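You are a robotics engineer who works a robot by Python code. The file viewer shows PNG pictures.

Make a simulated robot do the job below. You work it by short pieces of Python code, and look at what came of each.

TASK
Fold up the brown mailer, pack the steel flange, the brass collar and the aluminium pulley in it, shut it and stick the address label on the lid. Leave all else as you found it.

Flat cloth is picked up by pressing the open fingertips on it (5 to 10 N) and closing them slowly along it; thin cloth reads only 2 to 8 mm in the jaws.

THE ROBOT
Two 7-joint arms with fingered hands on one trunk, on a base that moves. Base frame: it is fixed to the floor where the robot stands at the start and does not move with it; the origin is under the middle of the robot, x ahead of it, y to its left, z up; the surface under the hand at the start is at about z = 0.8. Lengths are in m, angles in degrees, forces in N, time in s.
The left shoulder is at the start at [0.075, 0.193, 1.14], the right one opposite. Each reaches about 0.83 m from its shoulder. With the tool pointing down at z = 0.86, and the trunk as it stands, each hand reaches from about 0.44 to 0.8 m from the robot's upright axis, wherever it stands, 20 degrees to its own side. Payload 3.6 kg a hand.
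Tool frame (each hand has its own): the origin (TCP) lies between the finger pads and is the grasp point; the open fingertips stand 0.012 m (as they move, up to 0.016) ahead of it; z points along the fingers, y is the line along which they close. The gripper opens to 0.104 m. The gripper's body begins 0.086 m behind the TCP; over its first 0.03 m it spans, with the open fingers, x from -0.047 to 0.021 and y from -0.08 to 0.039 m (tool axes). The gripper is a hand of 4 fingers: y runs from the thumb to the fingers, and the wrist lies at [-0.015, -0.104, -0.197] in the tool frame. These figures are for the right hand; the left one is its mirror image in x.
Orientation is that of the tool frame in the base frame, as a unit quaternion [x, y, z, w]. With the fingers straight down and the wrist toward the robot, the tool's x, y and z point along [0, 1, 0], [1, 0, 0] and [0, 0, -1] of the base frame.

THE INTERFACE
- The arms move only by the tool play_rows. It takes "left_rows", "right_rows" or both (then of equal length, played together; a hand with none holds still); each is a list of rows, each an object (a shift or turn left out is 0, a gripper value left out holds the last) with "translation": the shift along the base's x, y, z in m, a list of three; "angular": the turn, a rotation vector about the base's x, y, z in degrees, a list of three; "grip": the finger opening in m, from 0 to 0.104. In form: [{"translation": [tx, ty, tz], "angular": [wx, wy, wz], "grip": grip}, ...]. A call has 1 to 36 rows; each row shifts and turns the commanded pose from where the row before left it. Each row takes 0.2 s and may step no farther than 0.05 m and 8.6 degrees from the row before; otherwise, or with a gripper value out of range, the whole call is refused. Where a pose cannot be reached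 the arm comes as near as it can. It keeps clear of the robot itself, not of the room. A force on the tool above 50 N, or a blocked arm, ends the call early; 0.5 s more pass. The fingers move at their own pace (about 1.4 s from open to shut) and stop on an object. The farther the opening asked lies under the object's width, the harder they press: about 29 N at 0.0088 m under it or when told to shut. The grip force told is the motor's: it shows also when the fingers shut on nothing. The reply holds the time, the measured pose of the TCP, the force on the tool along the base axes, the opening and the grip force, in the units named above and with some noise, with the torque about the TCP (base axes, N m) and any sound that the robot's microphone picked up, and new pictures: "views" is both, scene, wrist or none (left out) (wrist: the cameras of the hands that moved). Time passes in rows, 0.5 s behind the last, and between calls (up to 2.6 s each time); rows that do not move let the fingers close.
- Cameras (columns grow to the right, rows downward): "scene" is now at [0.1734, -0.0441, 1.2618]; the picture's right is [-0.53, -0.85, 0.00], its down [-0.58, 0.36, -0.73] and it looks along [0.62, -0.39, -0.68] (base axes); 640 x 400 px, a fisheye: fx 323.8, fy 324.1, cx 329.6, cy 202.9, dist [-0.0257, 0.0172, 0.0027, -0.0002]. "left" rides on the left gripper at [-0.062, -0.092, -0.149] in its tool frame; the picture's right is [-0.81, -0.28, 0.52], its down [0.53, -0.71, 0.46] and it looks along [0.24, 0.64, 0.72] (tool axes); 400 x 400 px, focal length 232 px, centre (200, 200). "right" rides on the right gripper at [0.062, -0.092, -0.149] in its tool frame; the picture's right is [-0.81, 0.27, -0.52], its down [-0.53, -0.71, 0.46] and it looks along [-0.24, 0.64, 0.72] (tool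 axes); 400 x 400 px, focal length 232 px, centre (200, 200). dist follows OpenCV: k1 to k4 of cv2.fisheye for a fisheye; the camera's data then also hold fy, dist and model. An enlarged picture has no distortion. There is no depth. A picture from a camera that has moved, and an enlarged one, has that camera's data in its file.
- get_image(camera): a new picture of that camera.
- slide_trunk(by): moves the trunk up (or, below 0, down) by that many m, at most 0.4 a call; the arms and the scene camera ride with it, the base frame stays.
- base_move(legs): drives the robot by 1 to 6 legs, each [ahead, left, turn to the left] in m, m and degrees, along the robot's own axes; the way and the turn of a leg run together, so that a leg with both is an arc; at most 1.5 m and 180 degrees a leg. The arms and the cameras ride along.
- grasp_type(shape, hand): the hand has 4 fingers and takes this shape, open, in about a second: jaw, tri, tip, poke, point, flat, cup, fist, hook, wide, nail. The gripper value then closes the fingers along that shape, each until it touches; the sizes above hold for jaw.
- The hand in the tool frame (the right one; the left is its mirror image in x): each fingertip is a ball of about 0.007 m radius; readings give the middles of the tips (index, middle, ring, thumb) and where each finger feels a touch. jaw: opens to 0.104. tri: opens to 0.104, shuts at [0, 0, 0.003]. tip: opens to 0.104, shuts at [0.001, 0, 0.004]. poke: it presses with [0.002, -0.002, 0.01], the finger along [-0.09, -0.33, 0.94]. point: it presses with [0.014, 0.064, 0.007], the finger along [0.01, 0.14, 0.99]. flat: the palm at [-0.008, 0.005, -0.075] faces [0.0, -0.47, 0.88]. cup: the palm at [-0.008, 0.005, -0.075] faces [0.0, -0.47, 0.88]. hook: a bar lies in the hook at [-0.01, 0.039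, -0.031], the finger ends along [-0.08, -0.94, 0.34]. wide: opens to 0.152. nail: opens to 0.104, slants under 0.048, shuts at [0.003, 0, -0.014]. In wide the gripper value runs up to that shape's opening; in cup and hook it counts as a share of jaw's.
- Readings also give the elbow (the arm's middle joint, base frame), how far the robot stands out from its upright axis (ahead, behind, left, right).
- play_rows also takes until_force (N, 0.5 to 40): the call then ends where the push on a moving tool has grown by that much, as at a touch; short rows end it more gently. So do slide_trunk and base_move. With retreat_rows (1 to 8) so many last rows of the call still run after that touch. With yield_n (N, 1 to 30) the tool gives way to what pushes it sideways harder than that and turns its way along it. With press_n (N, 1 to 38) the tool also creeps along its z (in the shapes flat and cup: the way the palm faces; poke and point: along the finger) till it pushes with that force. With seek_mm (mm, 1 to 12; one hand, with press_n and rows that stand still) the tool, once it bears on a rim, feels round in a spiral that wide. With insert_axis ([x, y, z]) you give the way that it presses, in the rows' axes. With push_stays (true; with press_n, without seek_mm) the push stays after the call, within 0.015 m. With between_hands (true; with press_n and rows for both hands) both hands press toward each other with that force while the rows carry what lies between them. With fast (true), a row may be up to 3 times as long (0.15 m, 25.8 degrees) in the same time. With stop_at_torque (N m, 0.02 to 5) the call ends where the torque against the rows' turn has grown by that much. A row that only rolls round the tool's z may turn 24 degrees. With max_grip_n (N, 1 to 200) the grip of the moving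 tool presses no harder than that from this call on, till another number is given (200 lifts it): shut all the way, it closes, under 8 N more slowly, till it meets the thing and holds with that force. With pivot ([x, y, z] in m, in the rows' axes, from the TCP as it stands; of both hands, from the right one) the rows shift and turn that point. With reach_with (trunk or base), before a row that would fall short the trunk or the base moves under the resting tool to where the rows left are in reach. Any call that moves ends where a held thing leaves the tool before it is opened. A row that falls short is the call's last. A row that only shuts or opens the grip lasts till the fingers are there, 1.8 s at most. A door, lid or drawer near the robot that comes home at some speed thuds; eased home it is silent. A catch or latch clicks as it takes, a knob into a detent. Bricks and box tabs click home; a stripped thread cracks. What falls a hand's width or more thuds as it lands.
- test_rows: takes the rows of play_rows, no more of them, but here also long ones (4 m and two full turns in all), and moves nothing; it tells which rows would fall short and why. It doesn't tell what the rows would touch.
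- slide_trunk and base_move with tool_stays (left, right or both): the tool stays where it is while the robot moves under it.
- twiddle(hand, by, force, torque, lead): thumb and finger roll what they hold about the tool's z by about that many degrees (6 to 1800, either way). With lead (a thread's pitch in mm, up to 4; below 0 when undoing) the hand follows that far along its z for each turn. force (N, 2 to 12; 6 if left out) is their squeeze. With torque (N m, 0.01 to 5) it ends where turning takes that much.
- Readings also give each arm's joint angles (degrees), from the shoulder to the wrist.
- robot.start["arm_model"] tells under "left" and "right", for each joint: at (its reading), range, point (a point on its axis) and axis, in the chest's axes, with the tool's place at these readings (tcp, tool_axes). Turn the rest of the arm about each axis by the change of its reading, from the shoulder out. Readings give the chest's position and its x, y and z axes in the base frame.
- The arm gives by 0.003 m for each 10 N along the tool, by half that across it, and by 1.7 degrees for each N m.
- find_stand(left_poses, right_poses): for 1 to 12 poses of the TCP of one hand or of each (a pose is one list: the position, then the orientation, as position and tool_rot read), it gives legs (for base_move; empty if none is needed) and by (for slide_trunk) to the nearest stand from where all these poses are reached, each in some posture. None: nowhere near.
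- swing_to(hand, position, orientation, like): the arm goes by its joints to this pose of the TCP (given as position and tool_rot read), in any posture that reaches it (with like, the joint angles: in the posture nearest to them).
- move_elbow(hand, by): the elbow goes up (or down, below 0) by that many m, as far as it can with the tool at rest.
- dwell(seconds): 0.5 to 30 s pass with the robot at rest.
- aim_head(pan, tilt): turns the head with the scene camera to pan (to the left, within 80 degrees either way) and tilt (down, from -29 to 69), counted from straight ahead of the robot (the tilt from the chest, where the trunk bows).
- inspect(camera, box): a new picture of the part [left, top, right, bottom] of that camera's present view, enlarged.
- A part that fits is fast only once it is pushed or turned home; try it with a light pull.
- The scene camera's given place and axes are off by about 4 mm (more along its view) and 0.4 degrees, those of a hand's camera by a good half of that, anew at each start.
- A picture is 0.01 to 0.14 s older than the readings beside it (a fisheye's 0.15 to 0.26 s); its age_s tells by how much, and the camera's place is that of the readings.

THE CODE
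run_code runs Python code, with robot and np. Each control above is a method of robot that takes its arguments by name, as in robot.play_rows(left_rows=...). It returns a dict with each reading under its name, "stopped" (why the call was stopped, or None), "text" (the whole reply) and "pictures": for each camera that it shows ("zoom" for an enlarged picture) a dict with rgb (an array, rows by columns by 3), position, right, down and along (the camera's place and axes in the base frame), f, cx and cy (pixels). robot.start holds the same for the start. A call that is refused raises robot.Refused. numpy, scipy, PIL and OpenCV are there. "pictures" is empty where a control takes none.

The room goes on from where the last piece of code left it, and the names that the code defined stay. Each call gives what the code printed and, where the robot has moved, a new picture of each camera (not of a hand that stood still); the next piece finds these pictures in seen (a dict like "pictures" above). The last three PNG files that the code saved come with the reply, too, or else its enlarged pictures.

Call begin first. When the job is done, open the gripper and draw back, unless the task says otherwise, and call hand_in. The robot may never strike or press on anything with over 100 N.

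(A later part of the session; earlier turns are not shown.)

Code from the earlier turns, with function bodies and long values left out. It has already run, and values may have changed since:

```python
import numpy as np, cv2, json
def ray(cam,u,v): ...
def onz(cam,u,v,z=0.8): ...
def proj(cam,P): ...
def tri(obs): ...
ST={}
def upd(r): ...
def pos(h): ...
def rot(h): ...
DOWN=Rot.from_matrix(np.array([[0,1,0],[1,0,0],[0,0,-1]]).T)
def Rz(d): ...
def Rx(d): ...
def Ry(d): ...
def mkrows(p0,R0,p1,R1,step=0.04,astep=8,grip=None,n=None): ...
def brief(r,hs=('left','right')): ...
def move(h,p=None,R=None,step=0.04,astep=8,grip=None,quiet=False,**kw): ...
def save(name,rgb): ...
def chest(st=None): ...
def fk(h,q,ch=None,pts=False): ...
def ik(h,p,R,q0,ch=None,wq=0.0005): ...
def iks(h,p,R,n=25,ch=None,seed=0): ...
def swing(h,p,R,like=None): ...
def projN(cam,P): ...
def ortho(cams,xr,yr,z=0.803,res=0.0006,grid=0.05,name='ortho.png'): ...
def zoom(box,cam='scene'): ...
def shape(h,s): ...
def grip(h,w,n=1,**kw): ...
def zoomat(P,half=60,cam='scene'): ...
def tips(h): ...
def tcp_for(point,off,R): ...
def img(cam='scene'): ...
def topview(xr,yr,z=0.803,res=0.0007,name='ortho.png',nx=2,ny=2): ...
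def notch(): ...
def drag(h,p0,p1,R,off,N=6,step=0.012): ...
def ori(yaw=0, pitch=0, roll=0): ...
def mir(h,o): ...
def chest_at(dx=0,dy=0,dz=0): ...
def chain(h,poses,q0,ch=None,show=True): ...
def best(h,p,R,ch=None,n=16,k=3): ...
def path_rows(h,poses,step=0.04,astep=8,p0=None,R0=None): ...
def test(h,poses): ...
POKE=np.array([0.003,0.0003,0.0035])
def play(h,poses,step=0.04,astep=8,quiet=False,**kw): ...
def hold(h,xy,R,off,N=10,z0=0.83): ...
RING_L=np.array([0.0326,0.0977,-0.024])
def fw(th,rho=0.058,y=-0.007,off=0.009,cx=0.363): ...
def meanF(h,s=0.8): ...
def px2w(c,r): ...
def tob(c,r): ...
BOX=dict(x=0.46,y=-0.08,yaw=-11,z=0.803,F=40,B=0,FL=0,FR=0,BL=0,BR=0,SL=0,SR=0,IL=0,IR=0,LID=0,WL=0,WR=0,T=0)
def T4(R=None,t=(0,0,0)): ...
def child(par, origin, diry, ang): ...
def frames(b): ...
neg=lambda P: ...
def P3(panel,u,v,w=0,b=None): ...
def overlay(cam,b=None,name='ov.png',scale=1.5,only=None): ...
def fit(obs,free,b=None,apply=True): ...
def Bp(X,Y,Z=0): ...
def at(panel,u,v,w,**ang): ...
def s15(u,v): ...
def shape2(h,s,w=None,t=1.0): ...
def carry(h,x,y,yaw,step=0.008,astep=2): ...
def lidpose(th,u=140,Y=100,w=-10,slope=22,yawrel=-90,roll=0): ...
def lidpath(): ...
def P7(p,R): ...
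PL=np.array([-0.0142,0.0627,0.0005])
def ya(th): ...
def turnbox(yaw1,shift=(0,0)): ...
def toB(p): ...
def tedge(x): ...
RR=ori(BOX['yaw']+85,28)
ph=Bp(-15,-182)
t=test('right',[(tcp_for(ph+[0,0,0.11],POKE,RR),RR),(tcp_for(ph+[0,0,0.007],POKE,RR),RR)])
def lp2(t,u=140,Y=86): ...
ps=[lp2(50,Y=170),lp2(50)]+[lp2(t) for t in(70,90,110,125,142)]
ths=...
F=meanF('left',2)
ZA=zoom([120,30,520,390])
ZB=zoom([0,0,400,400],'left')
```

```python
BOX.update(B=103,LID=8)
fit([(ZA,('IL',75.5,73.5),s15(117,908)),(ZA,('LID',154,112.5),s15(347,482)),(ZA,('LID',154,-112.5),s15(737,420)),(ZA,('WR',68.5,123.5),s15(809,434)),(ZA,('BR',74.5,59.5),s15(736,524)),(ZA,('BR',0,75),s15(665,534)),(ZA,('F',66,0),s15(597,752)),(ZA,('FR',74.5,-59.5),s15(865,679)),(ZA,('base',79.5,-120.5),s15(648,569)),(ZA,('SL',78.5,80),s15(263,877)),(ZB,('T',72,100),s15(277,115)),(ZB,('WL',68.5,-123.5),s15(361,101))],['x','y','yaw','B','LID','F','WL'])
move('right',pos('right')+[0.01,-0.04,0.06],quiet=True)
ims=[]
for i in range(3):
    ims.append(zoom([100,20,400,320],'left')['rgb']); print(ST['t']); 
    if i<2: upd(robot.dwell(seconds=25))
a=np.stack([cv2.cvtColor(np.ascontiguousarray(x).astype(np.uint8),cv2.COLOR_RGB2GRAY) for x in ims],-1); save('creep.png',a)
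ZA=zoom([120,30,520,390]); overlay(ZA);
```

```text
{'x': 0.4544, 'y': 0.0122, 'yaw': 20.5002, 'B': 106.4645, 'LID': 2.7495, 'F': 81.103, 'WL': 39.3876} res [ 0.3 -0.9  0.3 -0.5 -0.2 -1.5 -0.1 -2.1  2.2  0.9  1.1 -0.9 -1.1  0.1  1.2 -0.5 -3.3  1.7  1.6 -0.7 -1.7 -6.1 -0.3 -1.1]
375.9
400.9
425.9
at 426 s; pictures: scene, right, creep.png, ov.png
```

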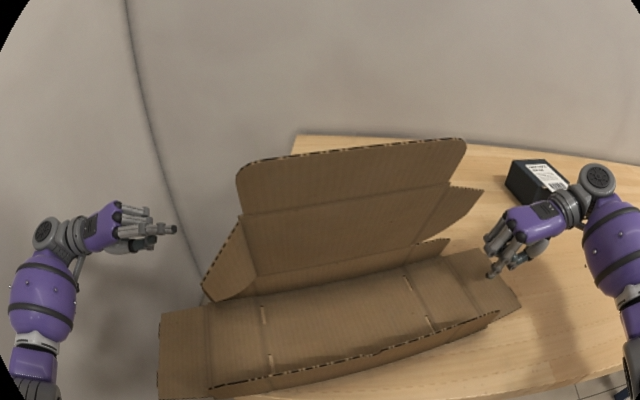

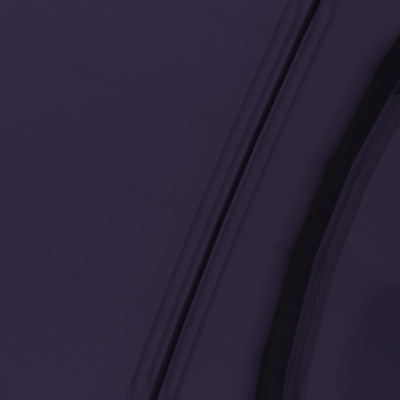

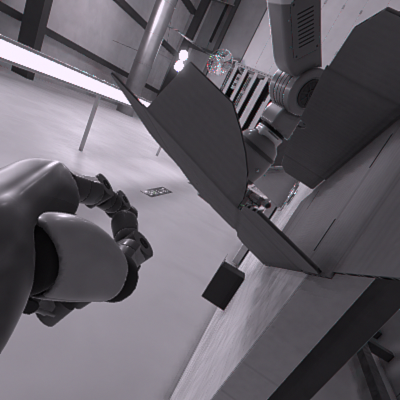

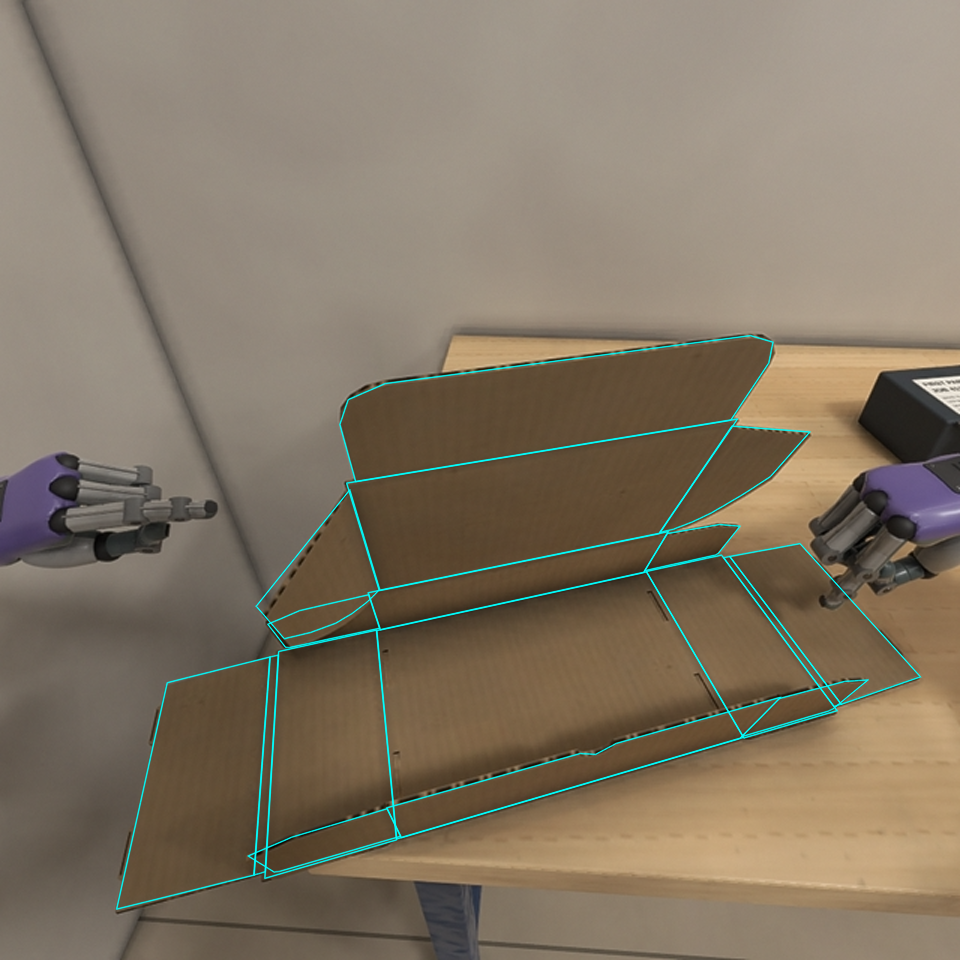

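```python
RR=ori(BOX['yaw']+85,22)
hold('right',Bp(-15,-165)[:2],RR,POKE,15)
def lpt(X,Y,Z,yawrel=-90,slope=10,roll=0):
    R=ori(BOX['yaw']+yawrel,65-slope,roll); return tcp_for(Bp(X,Y,Z),PL,R),R
print(toB(P3('WL',68.5,-67)),toB(P3('WL',68.5,-123.5)),toB(tips('left')[0]))
ps=[lpt(40,230,165),lpt(-45,220,165),lpt(-45,140,165),lpt(85,145,175)]
t=test('left',ps)
if 'every row' in t:
    play('left',ps[:3],step=0.02,quiet=True)
    for X in(0,30,60,85):
        play('left',[lpt(X,143,165+X*0.12)],step=0.007,quiet=True); print(X,meanF('left',0.6),ST.get('left_touch'))
    ZA=zoom([120,30,520,390]); overlay(ZA,dict(BOX,B=85,LID=-5,WL=25),'ov2.png');
    play('left',[lpt(-10,143,165)],step=0.012,quiet=True)
    ZA=zoom([120,30,520,390]); overlay(ZA,dict(BOX,B=95,LID=0,WL=30));
```

```text
right p [ 0.5022 -0.1481  0.8112] F [1.3, -1.3, 14.1] w 0.0 gF 0.0 J [73.9, 36.2, -26.7, 77.5, 106.0, -98.2, -79.4]
  >> left_mean force: [-0.25, 0.08, 0.03]
  >> right_mean force: [-1.03, -1.36, 13.38]
  >> right_still pressing with: 15
  >> right_touch: [[0.0047, 0.0036, 0.0105], -, -, -]
  >> right joints allow a turn about the tool's z of: [230.0, -100.0]
[ 0.4986 -0.1472  0.8085]
[ -5.8443 164.9417 124.244 ] [-24.4383 164.9417 177.5967] [113.057  222.3665 131.1309]
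every row is in reach
left fingertips at the last pose, as now bent (base frame): [[0.483, 0.178, 0.978], [0.475, 0.268, 0.954], [0.487, 0.279, 0.955], [0.465, 0.214, 0.968]]
0 [-0.09 -0.29  0.06] [[-0.0203, 0.0597, -0.0301], None, None, None]
30 [-0.14 -0.17  0.37] [[-0.0203, 0.0597, -0.0301], None, None, None]
60 [-0.31 -0.17  0.17] [[-0.0065, 0.0559, -0.0201], None, None, None]
85 [0.2  0.07 0.02] [[-0.0069, 0.0576, -0.0198], None, None, None]
at 445 s; pictures: scene, right, left, ov2.png, ov.png
```

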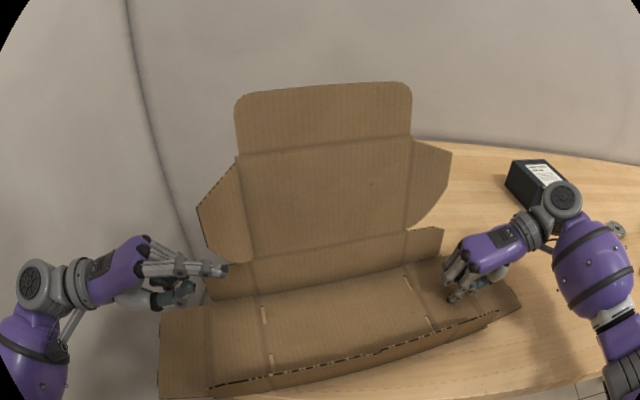

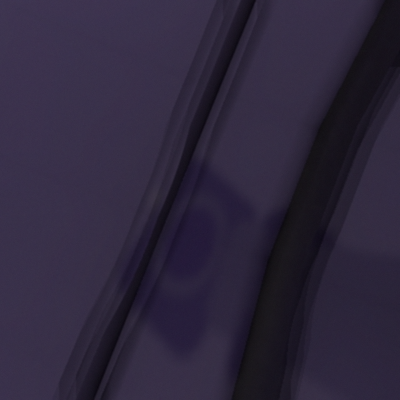

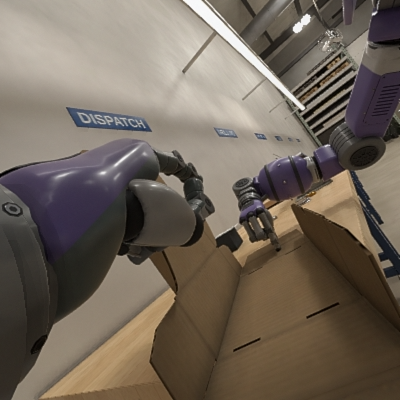

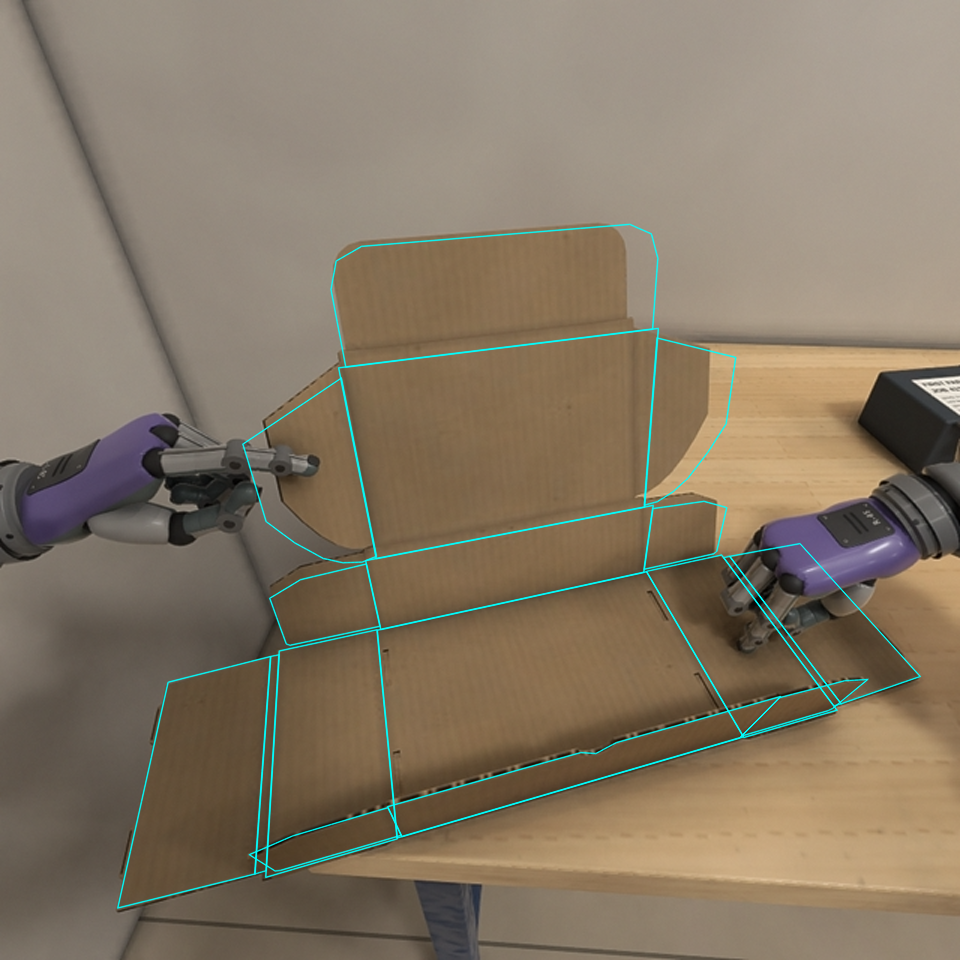

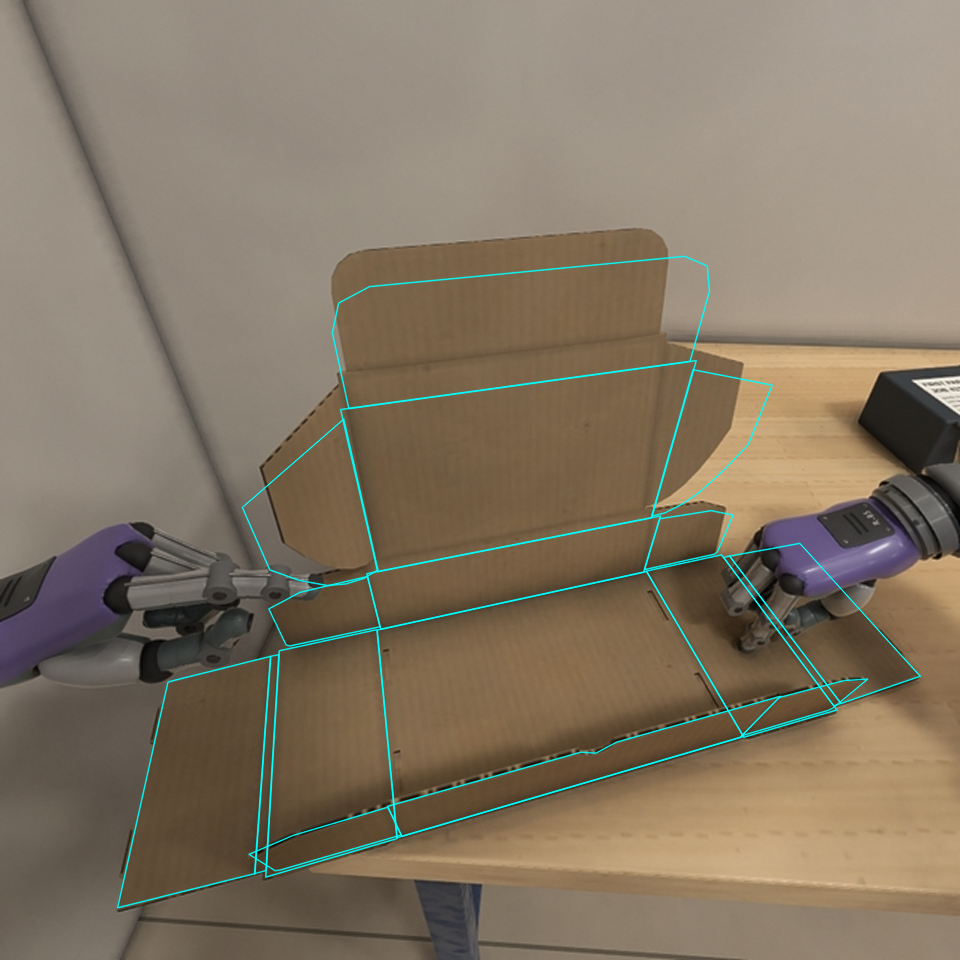

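```python
BOX.update(B=85,LID=0,WL=45)
fit([(ZA,('LID',154,112.5),s15(338,374)),(ZA,('LID',154,-112.5),s15(665,334)),(ZA,('WR',68.5,123.5),s15(742,365)),(ZA,('BR',74.5,59.5),s15(724,507)),(ZA,('BR',0,75),s15(646,508)),(ZA,('WL',68.5,-123.5),s15(262,467)),(ZA,('WL',68.5,-67),s15(282,540))],['B','LID','WL'])
move('left',pos('left')+[-0.05,0.05,0.03],quiet=True)
def wingpose(w,B=None,roll=0,dz=0):
    b=dict(BOX,WL=w); 
    if B is not None: b['B']=B
    p=P3('WL',36,-112,-1.5,b=b); return p+[0,0,dz],ori(BOX['yaw']+w,0,roll)
for roll in(0,-25):
    ps=[wingpose(45,roll=roll,dz=0.06),wingpose(45,roll=roll),wingpose(20,roll=roll),wingpose(-15,roll=roll)]
    print(ps[0][1].apply([0,0,1]))
    o=best('left',*ps[0],k=4)
    if o: chain('left',ps,o[0][1])
print(ST['left_joint angles'])
```

```text
{'B': 82.1138, 'LID': 3.8217, 'WL': 42.5669} res [ 0.1 -0.   0.6 -0.8  0.  -2.9  0.3 -1.3  2.8 -1.7 -1.5  0.4  1.   0.9]
[ 0.  0. -1.]
left 2 [ 162.   33. -105.  111.  -83.  113.  -47.] elbow [0.31 0.35 1.25]
left 1 [ 162.   33. -104.  111.  -84.  114.  -47.] elbow [0.31 0.35 1.25]
left 1 [ 161.   33. -104.  111.   96. -114.  133.] elbow [0.31 0.35 1.25]
left 1 [ 161.   33. -104.  111.   96. -114.  133.] elbow [0.31 0.35 1.25]
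0 [ 162.   33. -105.  111.  -83.  113.  -47.] e 0.0000 0.0 mg 2 elbow [0.31 0.35 1.25] wrist [0.42 0.08 1.25]
1 [ 157.   33. -108.  116.  -88.  108.  -41.] e 0.0000 0.0 mg 7 elbow [0.32 0.35 1.23] wrist [0.42 0.08 1.19]
2 [ 161.   42. -111.  124.  -98.   96.  -65.] e 0.0000 0.0 mg 9 elbow [0.29 0.39 1.23] wrist [0.4  0.12 1.19]
3 [ 164.   54. -116.  125. -103.   73. -103.] e 0.0000 0.0 mg 6 elbow [0.25 0.44 1.21] wrist [0.4  0.19 1.19]
[ 0.3846 -0.1753 -0.9063]
left 2 [  7. 145.  51. 130. -88.  83. -27.] elbow [0.22 0.36 1.32]
left 1 [  8. 146.  51. 130. -88.  82. -27.] elbow [0.22 0.36 1.32]
left 1 [  8. 146.  50. 130. -88.  82. -27.] elbow [0.22 0.36 1.32]
left 1 [ 151.   44.  -89.  130.   79. -114.  151.] elbow [0.3 0.4 1.2]
0 [  7. 145.  51. 130. -88.  83. -27.] e 0.0000 0.0 mg 2 elbow [0.22 0.36 1.32] wrist [0.34 0.11 1.23]
1 [ -2. 146.  50. 135. -98.  82. -17.] e 0.0000 0.0 mg 1 elbow [0.26 0.36 1.3 ] wrist [0.34 0.11 1.17]
2 [   9.  135.   35.  138. -110.   60.  -42.] e 0.0000 0.0 mg 6 elbow [0.2  0.41 1.29] wrist [0.34 0.19 1.17]
3 [  12.  125.   23.  126.  -92.   32. -102.] e 0.0000 0.0 mg 18 elbow [0.18 0.45 1.25] wrist [0.39 0.27 1.16]
[11.5, 37.7, 37.7, 124.8, 133.6, -74.0, -62.0]
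at 446 s; pictures: scene, left
```

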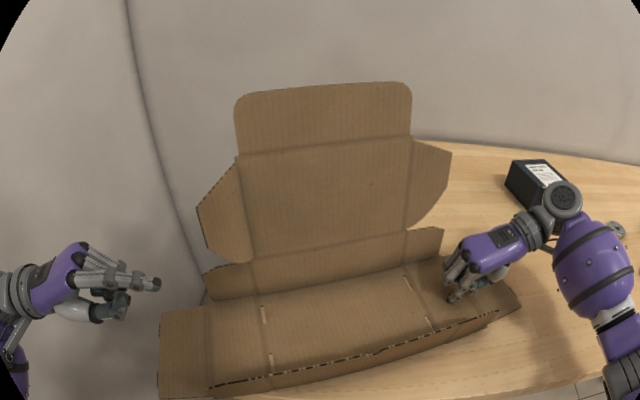

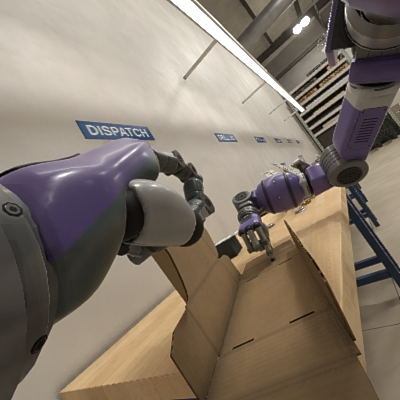

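```python
POKEL=mir('left',POKE)
def wingpose(w,dz=0,pitch=6):
    b=dict(BOX,WL=w); p=P3('WL',48,-112,-1.5,b=b); return p+[0,0,dz],Rz(BOX['yaw'])*Ry(-pitch)*Rz(w)*DOWN
for dx,dz in((0,0.1),(-0.06,0.1),(-0.06,0.16)):
    print('--',dx,dz); ch=chest_at(dx-0.025,0,dz)
    ps=[wingpose(42,dz=0.05),wingpose(42),wingpose(15),wingpose(-18)]
    o=best('right',*ps[0],ch,k=2)
    chain('right',ps,[105,20,-55,100,50,-100,30],ch)
    R=ori(BOX['yaw']-75,25); best('left',tcp_for(Bp(-20,100,7),POKEL,R),R,ch,k=2)
```

```text
-- 0 0.1
right 35 [128.  12. -86. 100.  71. -59.  31.] elbow [ 0.38 -0.22  1.21]
right 25 [100.   2. -55. 100.  51. -86.  15.] elbow [ 0.36 -0.17  1.08]
0 [114.   9. -71. 100.  63. -73.  24.] e 0.0000 0.0 mg 32 elbow [ 0.38 -0.2   1.14] wrist [0.41 0.07 1.23]
1 [109.  10. -75. 100.  57. -69.  25.] e 0.0000 0.0 mg 33 elbow [ 0.37 -0.21  1.12] wrist [0.41 0.07 1.18]
2 [105.   2. -73.  98.  38. -84.  52.] e 0.0000 0.0 mg 25 elbow [ 0.37 -0.16  1.1 ] wrist [0.39 0.11 1.18]
3 [111.  -8. -79.  85.  34. -96.  83.] e 0.0000 0.0 mg 15 elbow [ 0.36 -0.11  1.13] wrist [0.38 0.17 1.18]
left 24 [ 23.   3.   9. 120.  58. -76. -58.] elbow [0.03 0.22 0.87]
left 23 [ 28.  44. -22. 121.  67. -37. -33.] elbow [0.06 0.41 0.95]
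-- -0.06 0.1
right 25 [107.   2. -58.  85.  58. -77.   8.] elbow [ 0.31 -0.17  1.11]
right 25 [106.   2. -57.  85.  57. -78.   7.] elbow [ 0.31 -0.17  1.11]
0 [115.   6. -70.  85.  67. -69.  12.] e 0.0000 0.0 mg 29 elbow [ 0.32 -0.19  1.15] wrist [0.41 0.07 1.23]
1 [109.   7. -72.  86.  62. -65.  12.] e 0.0000 0.0 mg 30 elbow [ 0.31 -0.2   1.12] wrist [0.41 0.07 1.18]
2 [105.  -1. -68.  85.  39. -77.  41.] e 0.0000 0.0 mg 22 elbow [ 0.3  -0.15  1.1 ] wrist [0.39 0.11 1.18]
3 [109. -11. -73.  71.  29. -89.  72.] e 0.0000 0.0 mg 12 elbow [ 0.3  -0.1   1.12] wrist [0.38 0.17 1.18]
left 34 [ 38.  36. -21. 110.  70. -45. -40.] elbow [0.05 0.37 0.93]
left 34 [ 39.  39. -24. 110.  71. -41. -38.] elbow [0.05 0.39 0.94]
-- -0.06 0.16
right 31 [112.   8. -78.  86.  64. -60.  15.] elbow [ 0.31 -0.2   1.19]
right 29 [106.   6. -69.  86.  59. -66.  11.] elbow [ 0.31 -0.19  1.16]
0 [105.   6. -68.  86.  58. -67.  10.] e 0.0000 0.0 mg 29 elbow [ 0.31 -0.19  1.16] wrist [0.41 0.07 1.23]
1 [ 99.   6. -69.  85.  53. -64.   8.] e 0.0000 0.0 mg 29 elbow [ 0.29 -0.19  1.13] wrist [0.41 0.07 1.18]
2 [ 94.  -2. -65.  83.  29. -75.  36.] e 0.0000 0.0 mg 21 elbow [ 0.28 -0.15  1.1 ] wrist [0.39 0.11 1.18]
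3 [100. -11. -72.  69.  20. -85.  70.] e 0.0000 0.0 mg 12 elbow [ 0.28 -0.09  1.13] wrist [0.38 0.17 1.18]
left 45 [ 34.  26. -15.  99.  73. -47. -56.] elbow [0.03 0.33 0.96]
left 45 [ 37.  34. -24.  99.  77. -39. -53.] elbow [0.04 0.36 0.98]
at 446 s; pictures: none, as the robot has not moved
```

```python
move('right',pos('right')+[0,-0.02,0.08],quiet=True)
r=upd(robot.slide_trunk(by=0.12)); r=upd(robot.base_move(legs=[[-0.05,0,0]])); print(r['robot x, y, heading']); brief(r)
shape2('left','poke'); shape2('right','jaw',0.04)
RL=ori(BOX['yaw']-75,20)
ps=[(tcp_for(Bp(-20,150,130),POKEL,RL),RL),(tcp_for(Bp(-20,85,60),POKEL,RL),RL)]
t=test('left',ps)
if 'every row' in t:
    play('left',ps,step=0.03,quiet=True); hold('left',Bp(-20,85)[:2],RL,POKEL,12)
p,R=wingpose(42,dz=0.06)
ps=[(Bp(-40,-150,230),ori(70)),(Bp(-30,30,260),R),(p,R),wingpose(42),wingpose(-18)]
t=test('right',ps)
if 'every row' in t:
    play('right',ps[:3],step=0.03)
ZB=zoom([0,0,400,400],'right'); overlay(ZB,None,'ov2.png');
```

```text
[-0.0421, 0.0028, 0.6]
left p [0.2993 0.2275 1.0661] F [0.3, -0.5, -0.5] w 0.096 gF 0.0 J [16.6, 29.4, 36.4, 121.5, 124.1, -83.6, -53.2]
right p [ 0.4537 -0.1695  1.0012] F [0.0, 0.8, -0.1] w 0.0 gF 0.0 J [72.7, 31.0, -16.1, 73.6, 101.2, -110.7, -72.2]
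left poke 0.0 [[-0.0021, 0.0013, 0.0029], [0.0091, -0.0037, -0.047], [0.0249, -0.0069, -0.0546], [-0.0056, -0.0031, -0.0409]]
right jaw 0.0399 [[0.0059, 0.0261, 0.0045], [-0.0103, 0.0279, 0.0039], [-0.0275, 0.0274, 0.0006], [0.0006, -0.0282, 0.0024]]
every row is in reach
left fingertips at the last pose, as now bent (base frame): [[0.406, 0.086, 0.863], [0.402, 0.11, 0.909], [0.412, 0.124, 0.915], [0.391, 0.099, 0.903]]
left p [0.4091 0.0893 0.8113] F [0.6, 1.6, 12.3] w 0.0 gF 0.1 J [25.9, 23.8, -13.5, 109.6, 58.7, -56.9, -40.9]
  >> left_mean force: [0.27, 0.71, 9.8]
  >> left_still pressing with: 12
  >> left_touch: [[-0.0051, 0.0049, 0.011], -, -, -]
  >> right_mean force: [-0.26, -0.13, -0.05]
  >> left joints allow a turn about the tool's z of: [250.0, -50.0]
[0.408  0.0864 0.8086]
every row is in reach
right fingertips at the last pose, as now bent (base frame): [[0.534, 0.207, 0.991], [0.535, 0.19, 0.99], [0.536, 0.174, 0.994], [0.48, 0.199, 0.986]]
right p [0.4659 0.1747 1.056 ] F [0.2, 0.0, -0.1] w 0.0405 gF 0.1 J [90.8, -0.7, -51.9, 88.8, 50.3, -83.5, 5.8]
  >> left_still pressing with: 12
  >> left_touch: [[-0.008, -0.0044, 0.0087], -, -, -]
  >> right joints allow a turn about the tool's z of: [110.0, -80.0]
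   err [ 0.0005 -0.0004  0.0013] 0.2
at 471 s; pictures: scene, right, left, ov2.png
```

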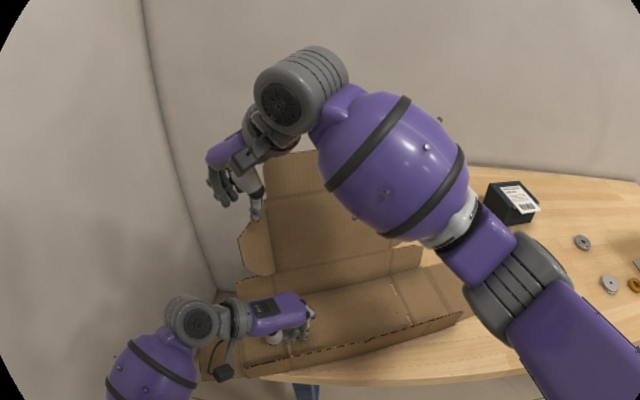

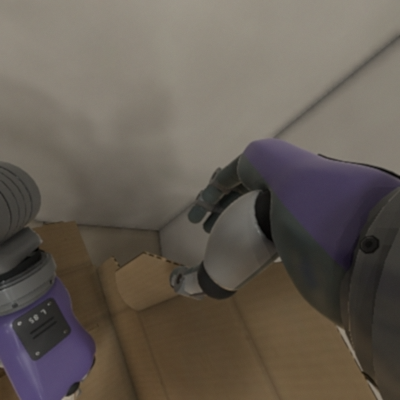

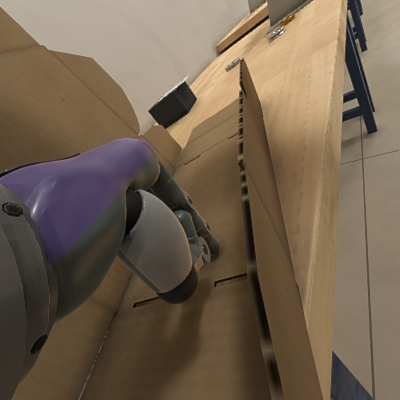

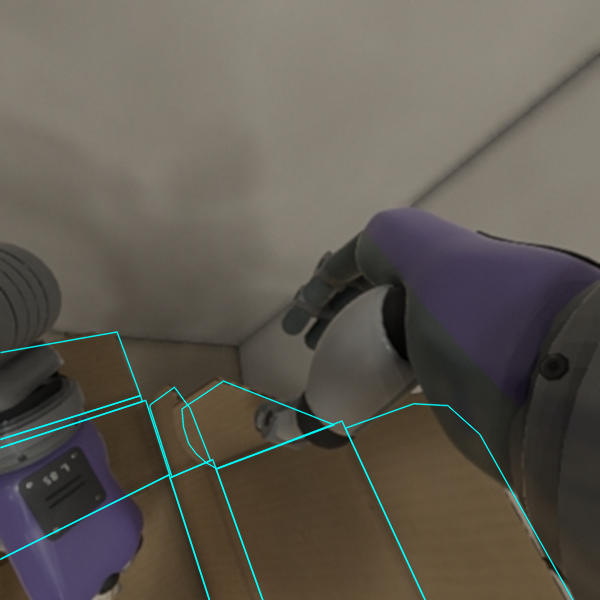

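```python
play('right',[wingpose(42)],step=0.012,quiet=True)
r=grip('right',0.0,2,max_grip_n=20); print(r.get('right_touch'),r['right_contact_force'])
play('right',[wingpose(w) for w in(30,15,0,-14)],step=0.005,astep=4,quiet=True); print(meanF('right'),ST.get('right_touch'))
ZB=zoom([0,0,400,400],'right'); overlay(ZB,dict(BOX,WL=-14),'ov2.png');
grip('right',0.04); move('right',pos('right')+[0,0,0.06],quiet=True)
ZB=zoom([0,0,400,400],'right'); overlay(ZB,dict(BOX,WL=0),'ov3.png');
```

```text
[[0.0057, 0.0014, 0.0026], [-0.0108, 0.0004, 0.0038], [-0.0271, 0.001, 0.0001], [0.0011, -0.002, 0.0025]] [-0.5, 1.8, 0.3]
[-0.77 -1.21 -0.02] [[0.0024, 0.0017, 0.0019], [-0.0097, -0.0011, 0.0033], [-0.0257, -0.0037, -0.0016], [-0.0006, -0.0029, 0.003]]
at 483 s; pictures: scene, right, ov2.png, ov3.png
```

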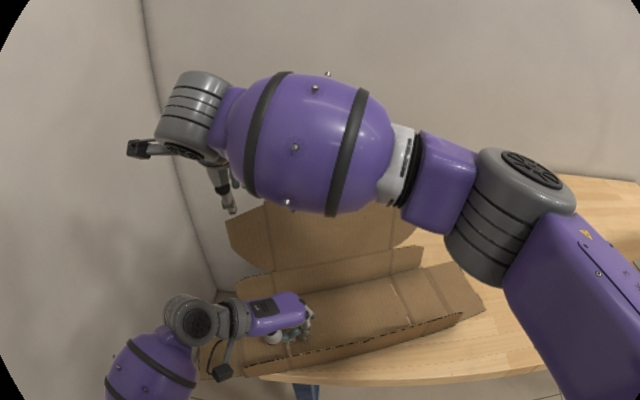

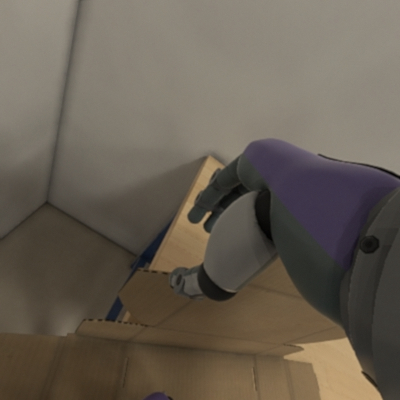

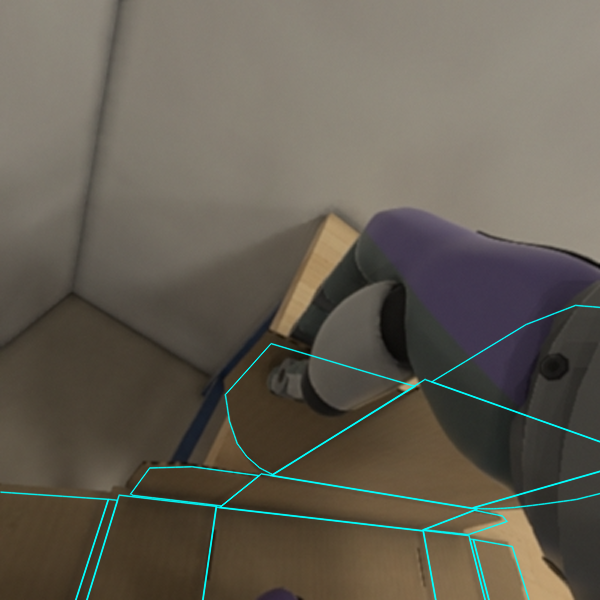

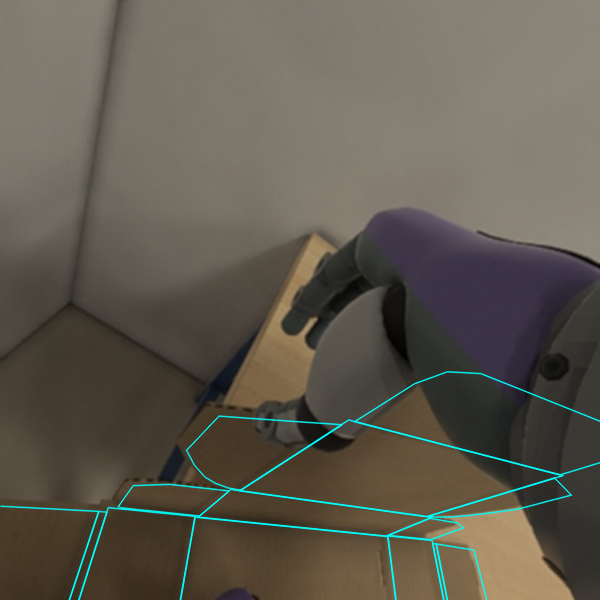

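```python
BOX['WL']=0
play('right',[(Bp(-30,30,270),ori(50)),(Bp(-90,-150,220),ori(65))],step=0.035,quiet=True)
shape2('right','flat')
move('left',pos('left')+[0,0,0.02],quiet=True)
RL=ori(BOX['yaw']-90,15)
hold('left',Bp(20,55)[:2],RL,POKEL,16)
upd(robot.aim_head(pan=5,tilt=45))
ZA=zoom([150,40,510,370]); overlay(ZA);
RING_R=mir('left',RING_L); RR=ori(BOX['yaw']+42,15)
def fwp(t,v=-25): return tcp_for(at('F',55,v,-10,F=t),RING_R,RR),RR
test('right',[fwp(55),fwp(90),fwp(139)])
```

```text
right flat 0.0 [[0.0125, 0.0957, -0.0244], [-0.0105, 0.1063, -0.0186], [-0.0319, 0.0984, -0.0234], [0.0409, 0.0562, -0.0477]]
left p [0.4562 0.0715 0.8133] F [-1.8, 2.2, 16.3] w 0.0 gF 0.0 J [44.8, 22.5, -21.6, 91.1, 68.9, -67.3, -53.5]
  >> left_mean force: [-1.83, 1.36, 13.76]
  >> left_still pressing with: 16
  >> left_touch: [[-0.0056, 0.0027, 0.011], -, -, -]
  >> right_mean force: [-0.04, 0.09, 0.23]
  >> left joints allow a turn about the tool's z of: [150.0, -100.0]
[0.4543 0.0698 0.8106]
every row is in reach
right fingertips at the last pose, as now bent (base frame): [[0.364, 0.038, 0.846], [0.39, 0.037, 0.844], [0.404, 0.019, 0.846], [0.318, 0.012, 0.858]]
at 495 s; pictures: scene, right, left, ov.png
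```

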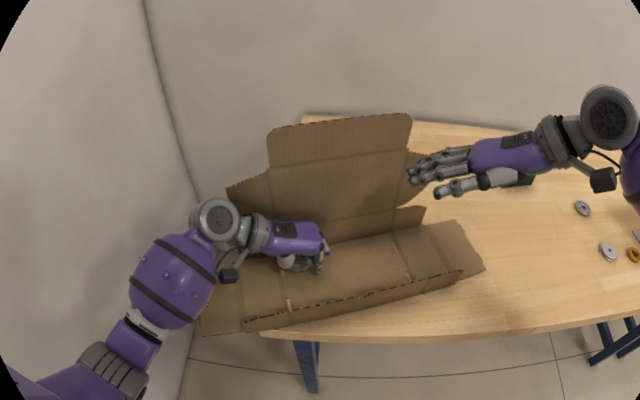

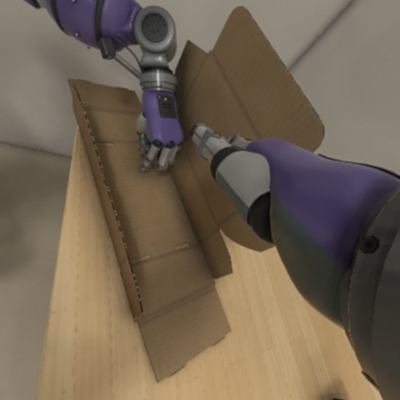

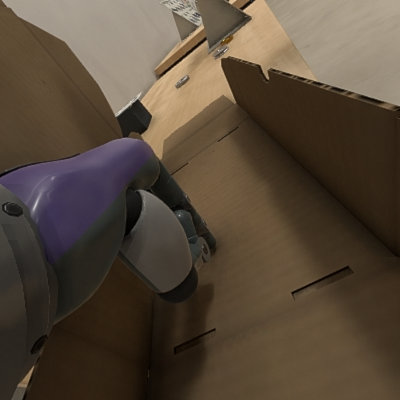

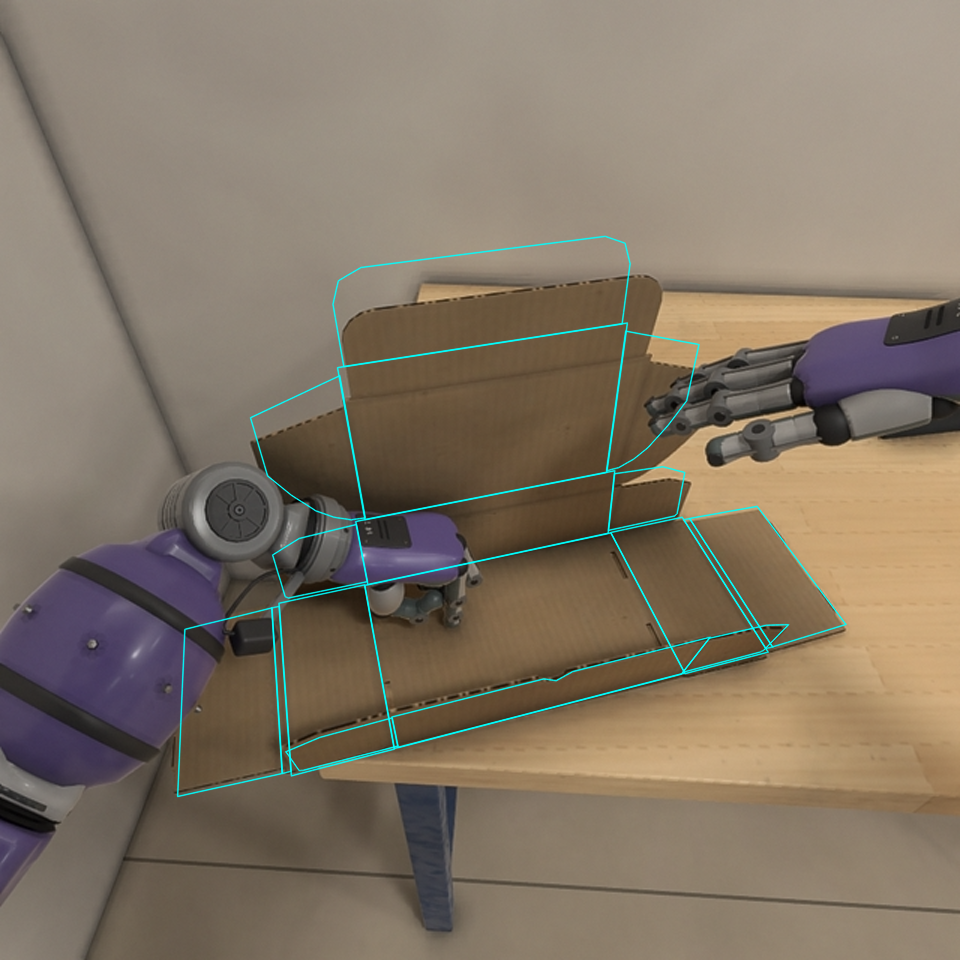

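```python
BOX['B']=97
p,_=fwp(55)
play('right',[(p+Rz(20).apply([-0.02,-0.03,0.10]),RR),(p+Rz(20).apply([-0.02,0,0.01]),RR),fwp(60)],step=0.025,quiet=True)
for ths in([75,90,105,120],[132,143]):
    play('right',[fwp(t) for t in ths],step=0.005,quiet=True); print(ths[-1],toB(tips('right')[2]).round(0),meanF('right',1.0),ST.get('right_touch'),ST.get('left_touch'))
ZB=zoom([0,0,400,400],'left'); overlay(ZB,dict(BOX,F=143),'ov2.png');
play('right',[fwp(t) for t in(125,105,85,70)],step=0.008,quiet=True)
move('right',pos('right')+Rz(20).apply([-0.02,-0.08,0.02]),quiet=True)
ZB=zoom([0,0,400,400],'left'); overlay(ZB,dict(BOX,F=97),'ov3.png');
ZA=zoom([150,40,510,370]); overlay(ZA,dict(BOX,F=97));
```

```text
120 [-65.  26.  49.] [-2.02 -0.5  -0.38] [None, None, [-0.0375, 0.1068, -0.0267], None] [[-0.0065, -0.0013, 0.0109], None, None, None]
143 [-42.  26.  44.] [-3.13 -1.19  2.76] [None, None, [-0.0363, 0.103, -0.0219], None] [[-0.0056, -0.0009, 0.0093], None, None, None]
at 509 s; pictures: scene, right, left, ov2.png, ov3.png, ov.png
```

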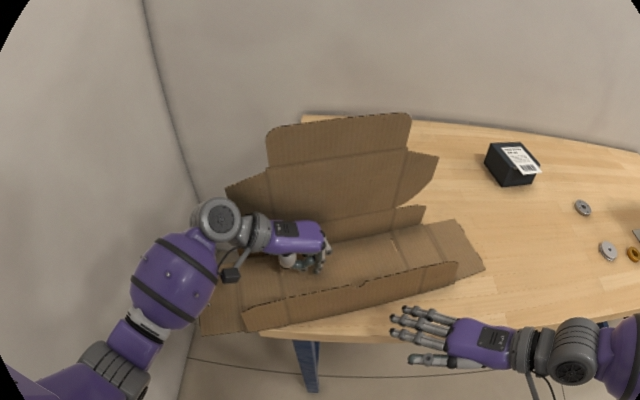

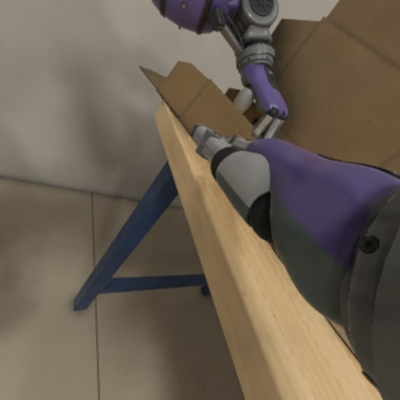

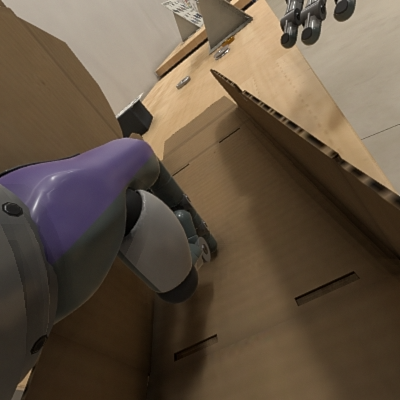

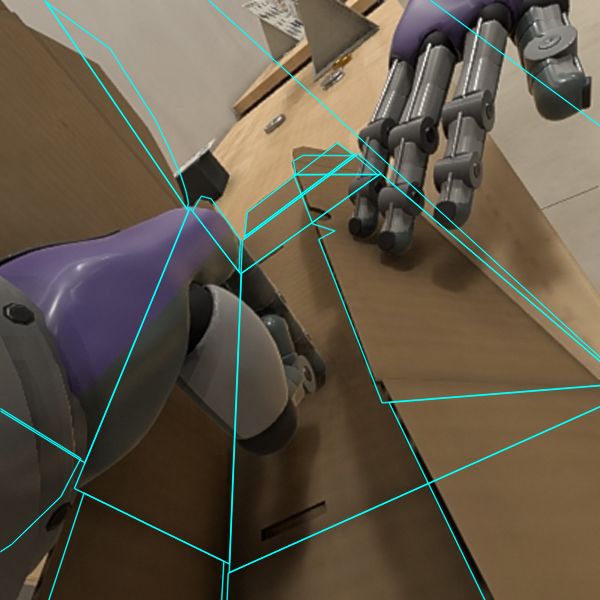

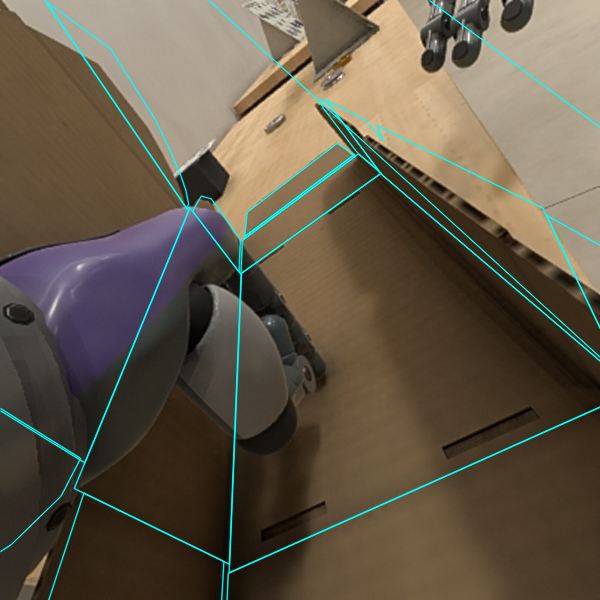

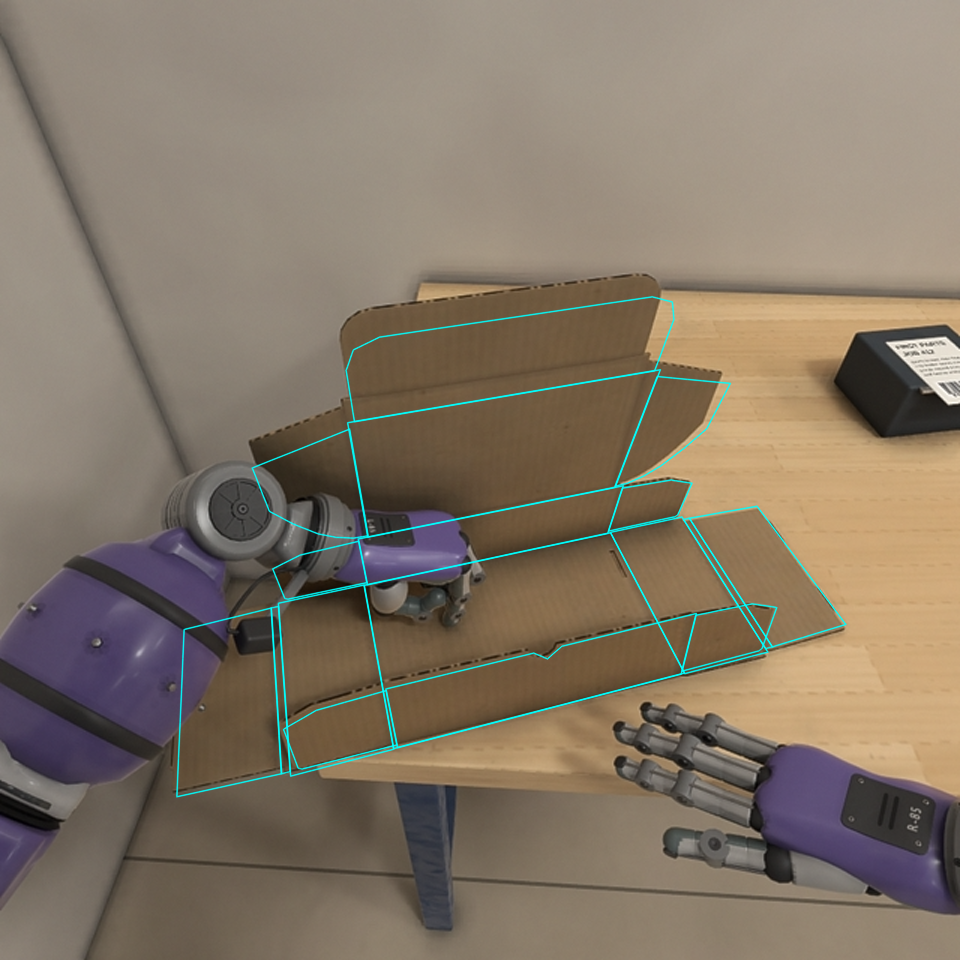

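```python
BOX.update(F=100,B=95.5,LID=-1)
move('right',pos('right')+[0.03,-0.03,0.10],quiet=True)
shape2('right','point'); PR=np.array(ST['right_fingertips'][0])
def rpt(X,Y,Z,yawrel=90,pitch=28,roll=0):
    R=ori(BOX['yaw']+yawrel,pitch,roll); return tcp_for(Bp(X,Y,Z),PR,R),R
ps=[rpt(-20,-200,130,85),rpt(-20,-130,62,95),rpt(-50,-112,60,100),rpt(-72.5,-112,60,100),rpt(-20,-112,60,80),rpt(50,-110,60,55),rpt(74,-110,60,55)]
t=test('right',ps)
if 'every row' in t:
    play('right',ps[:3],step=0.025,quiet=True); play('right',[ps[3]],step=0.004,quiet=True); print(meanF('right'),ST.get('right_touch'),toB(tips('right')[0]))
    play('right',ps[4:6],step=0.02,quiet=True); play('right',[ps[6]],step=0.004,quiet=True); print(meanF('right'),ST.get('right_touch'),toB(tips('right')[0]))
    play('right',[rpt(30,-170,60,70),rpt(20,-230,90,80)],step=0.02,quiet=True)
BOX.update(F=90,B=89)
ZB=zoom([0,0,400,400],'left'); overlay(ZB,None,'ov3.png');
ZA=zoom([150,40,510,370]); overlay(ZA);
```

```text
right point 0.0958 [[0.0139, 0.0627, 0.0007], [-0.0095, -0.0073, -0.0569], [-0.024, -0.0098, -0.0624], [0.0177, 0.0313, -0.0267]]
right hand would fall short: row 2, 3, 4, 5, 6 (row 2: the arm is stretched; short by 0.026 m and 5.0 degrees; another posture of the arm reaches the last pose; with reach_with the robot looks for a place from which the rows are in reach)
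right fingertips at the last pose, as now bent (base frame): [[0.561, -0.065, 0.865], [0.561, -0.156, 0.883], [0.575, -0.165, 0.886], [0.547, -0.103, 0.874]]
at 512 s; pictures: scene, right, ov3.png, ov.png
```

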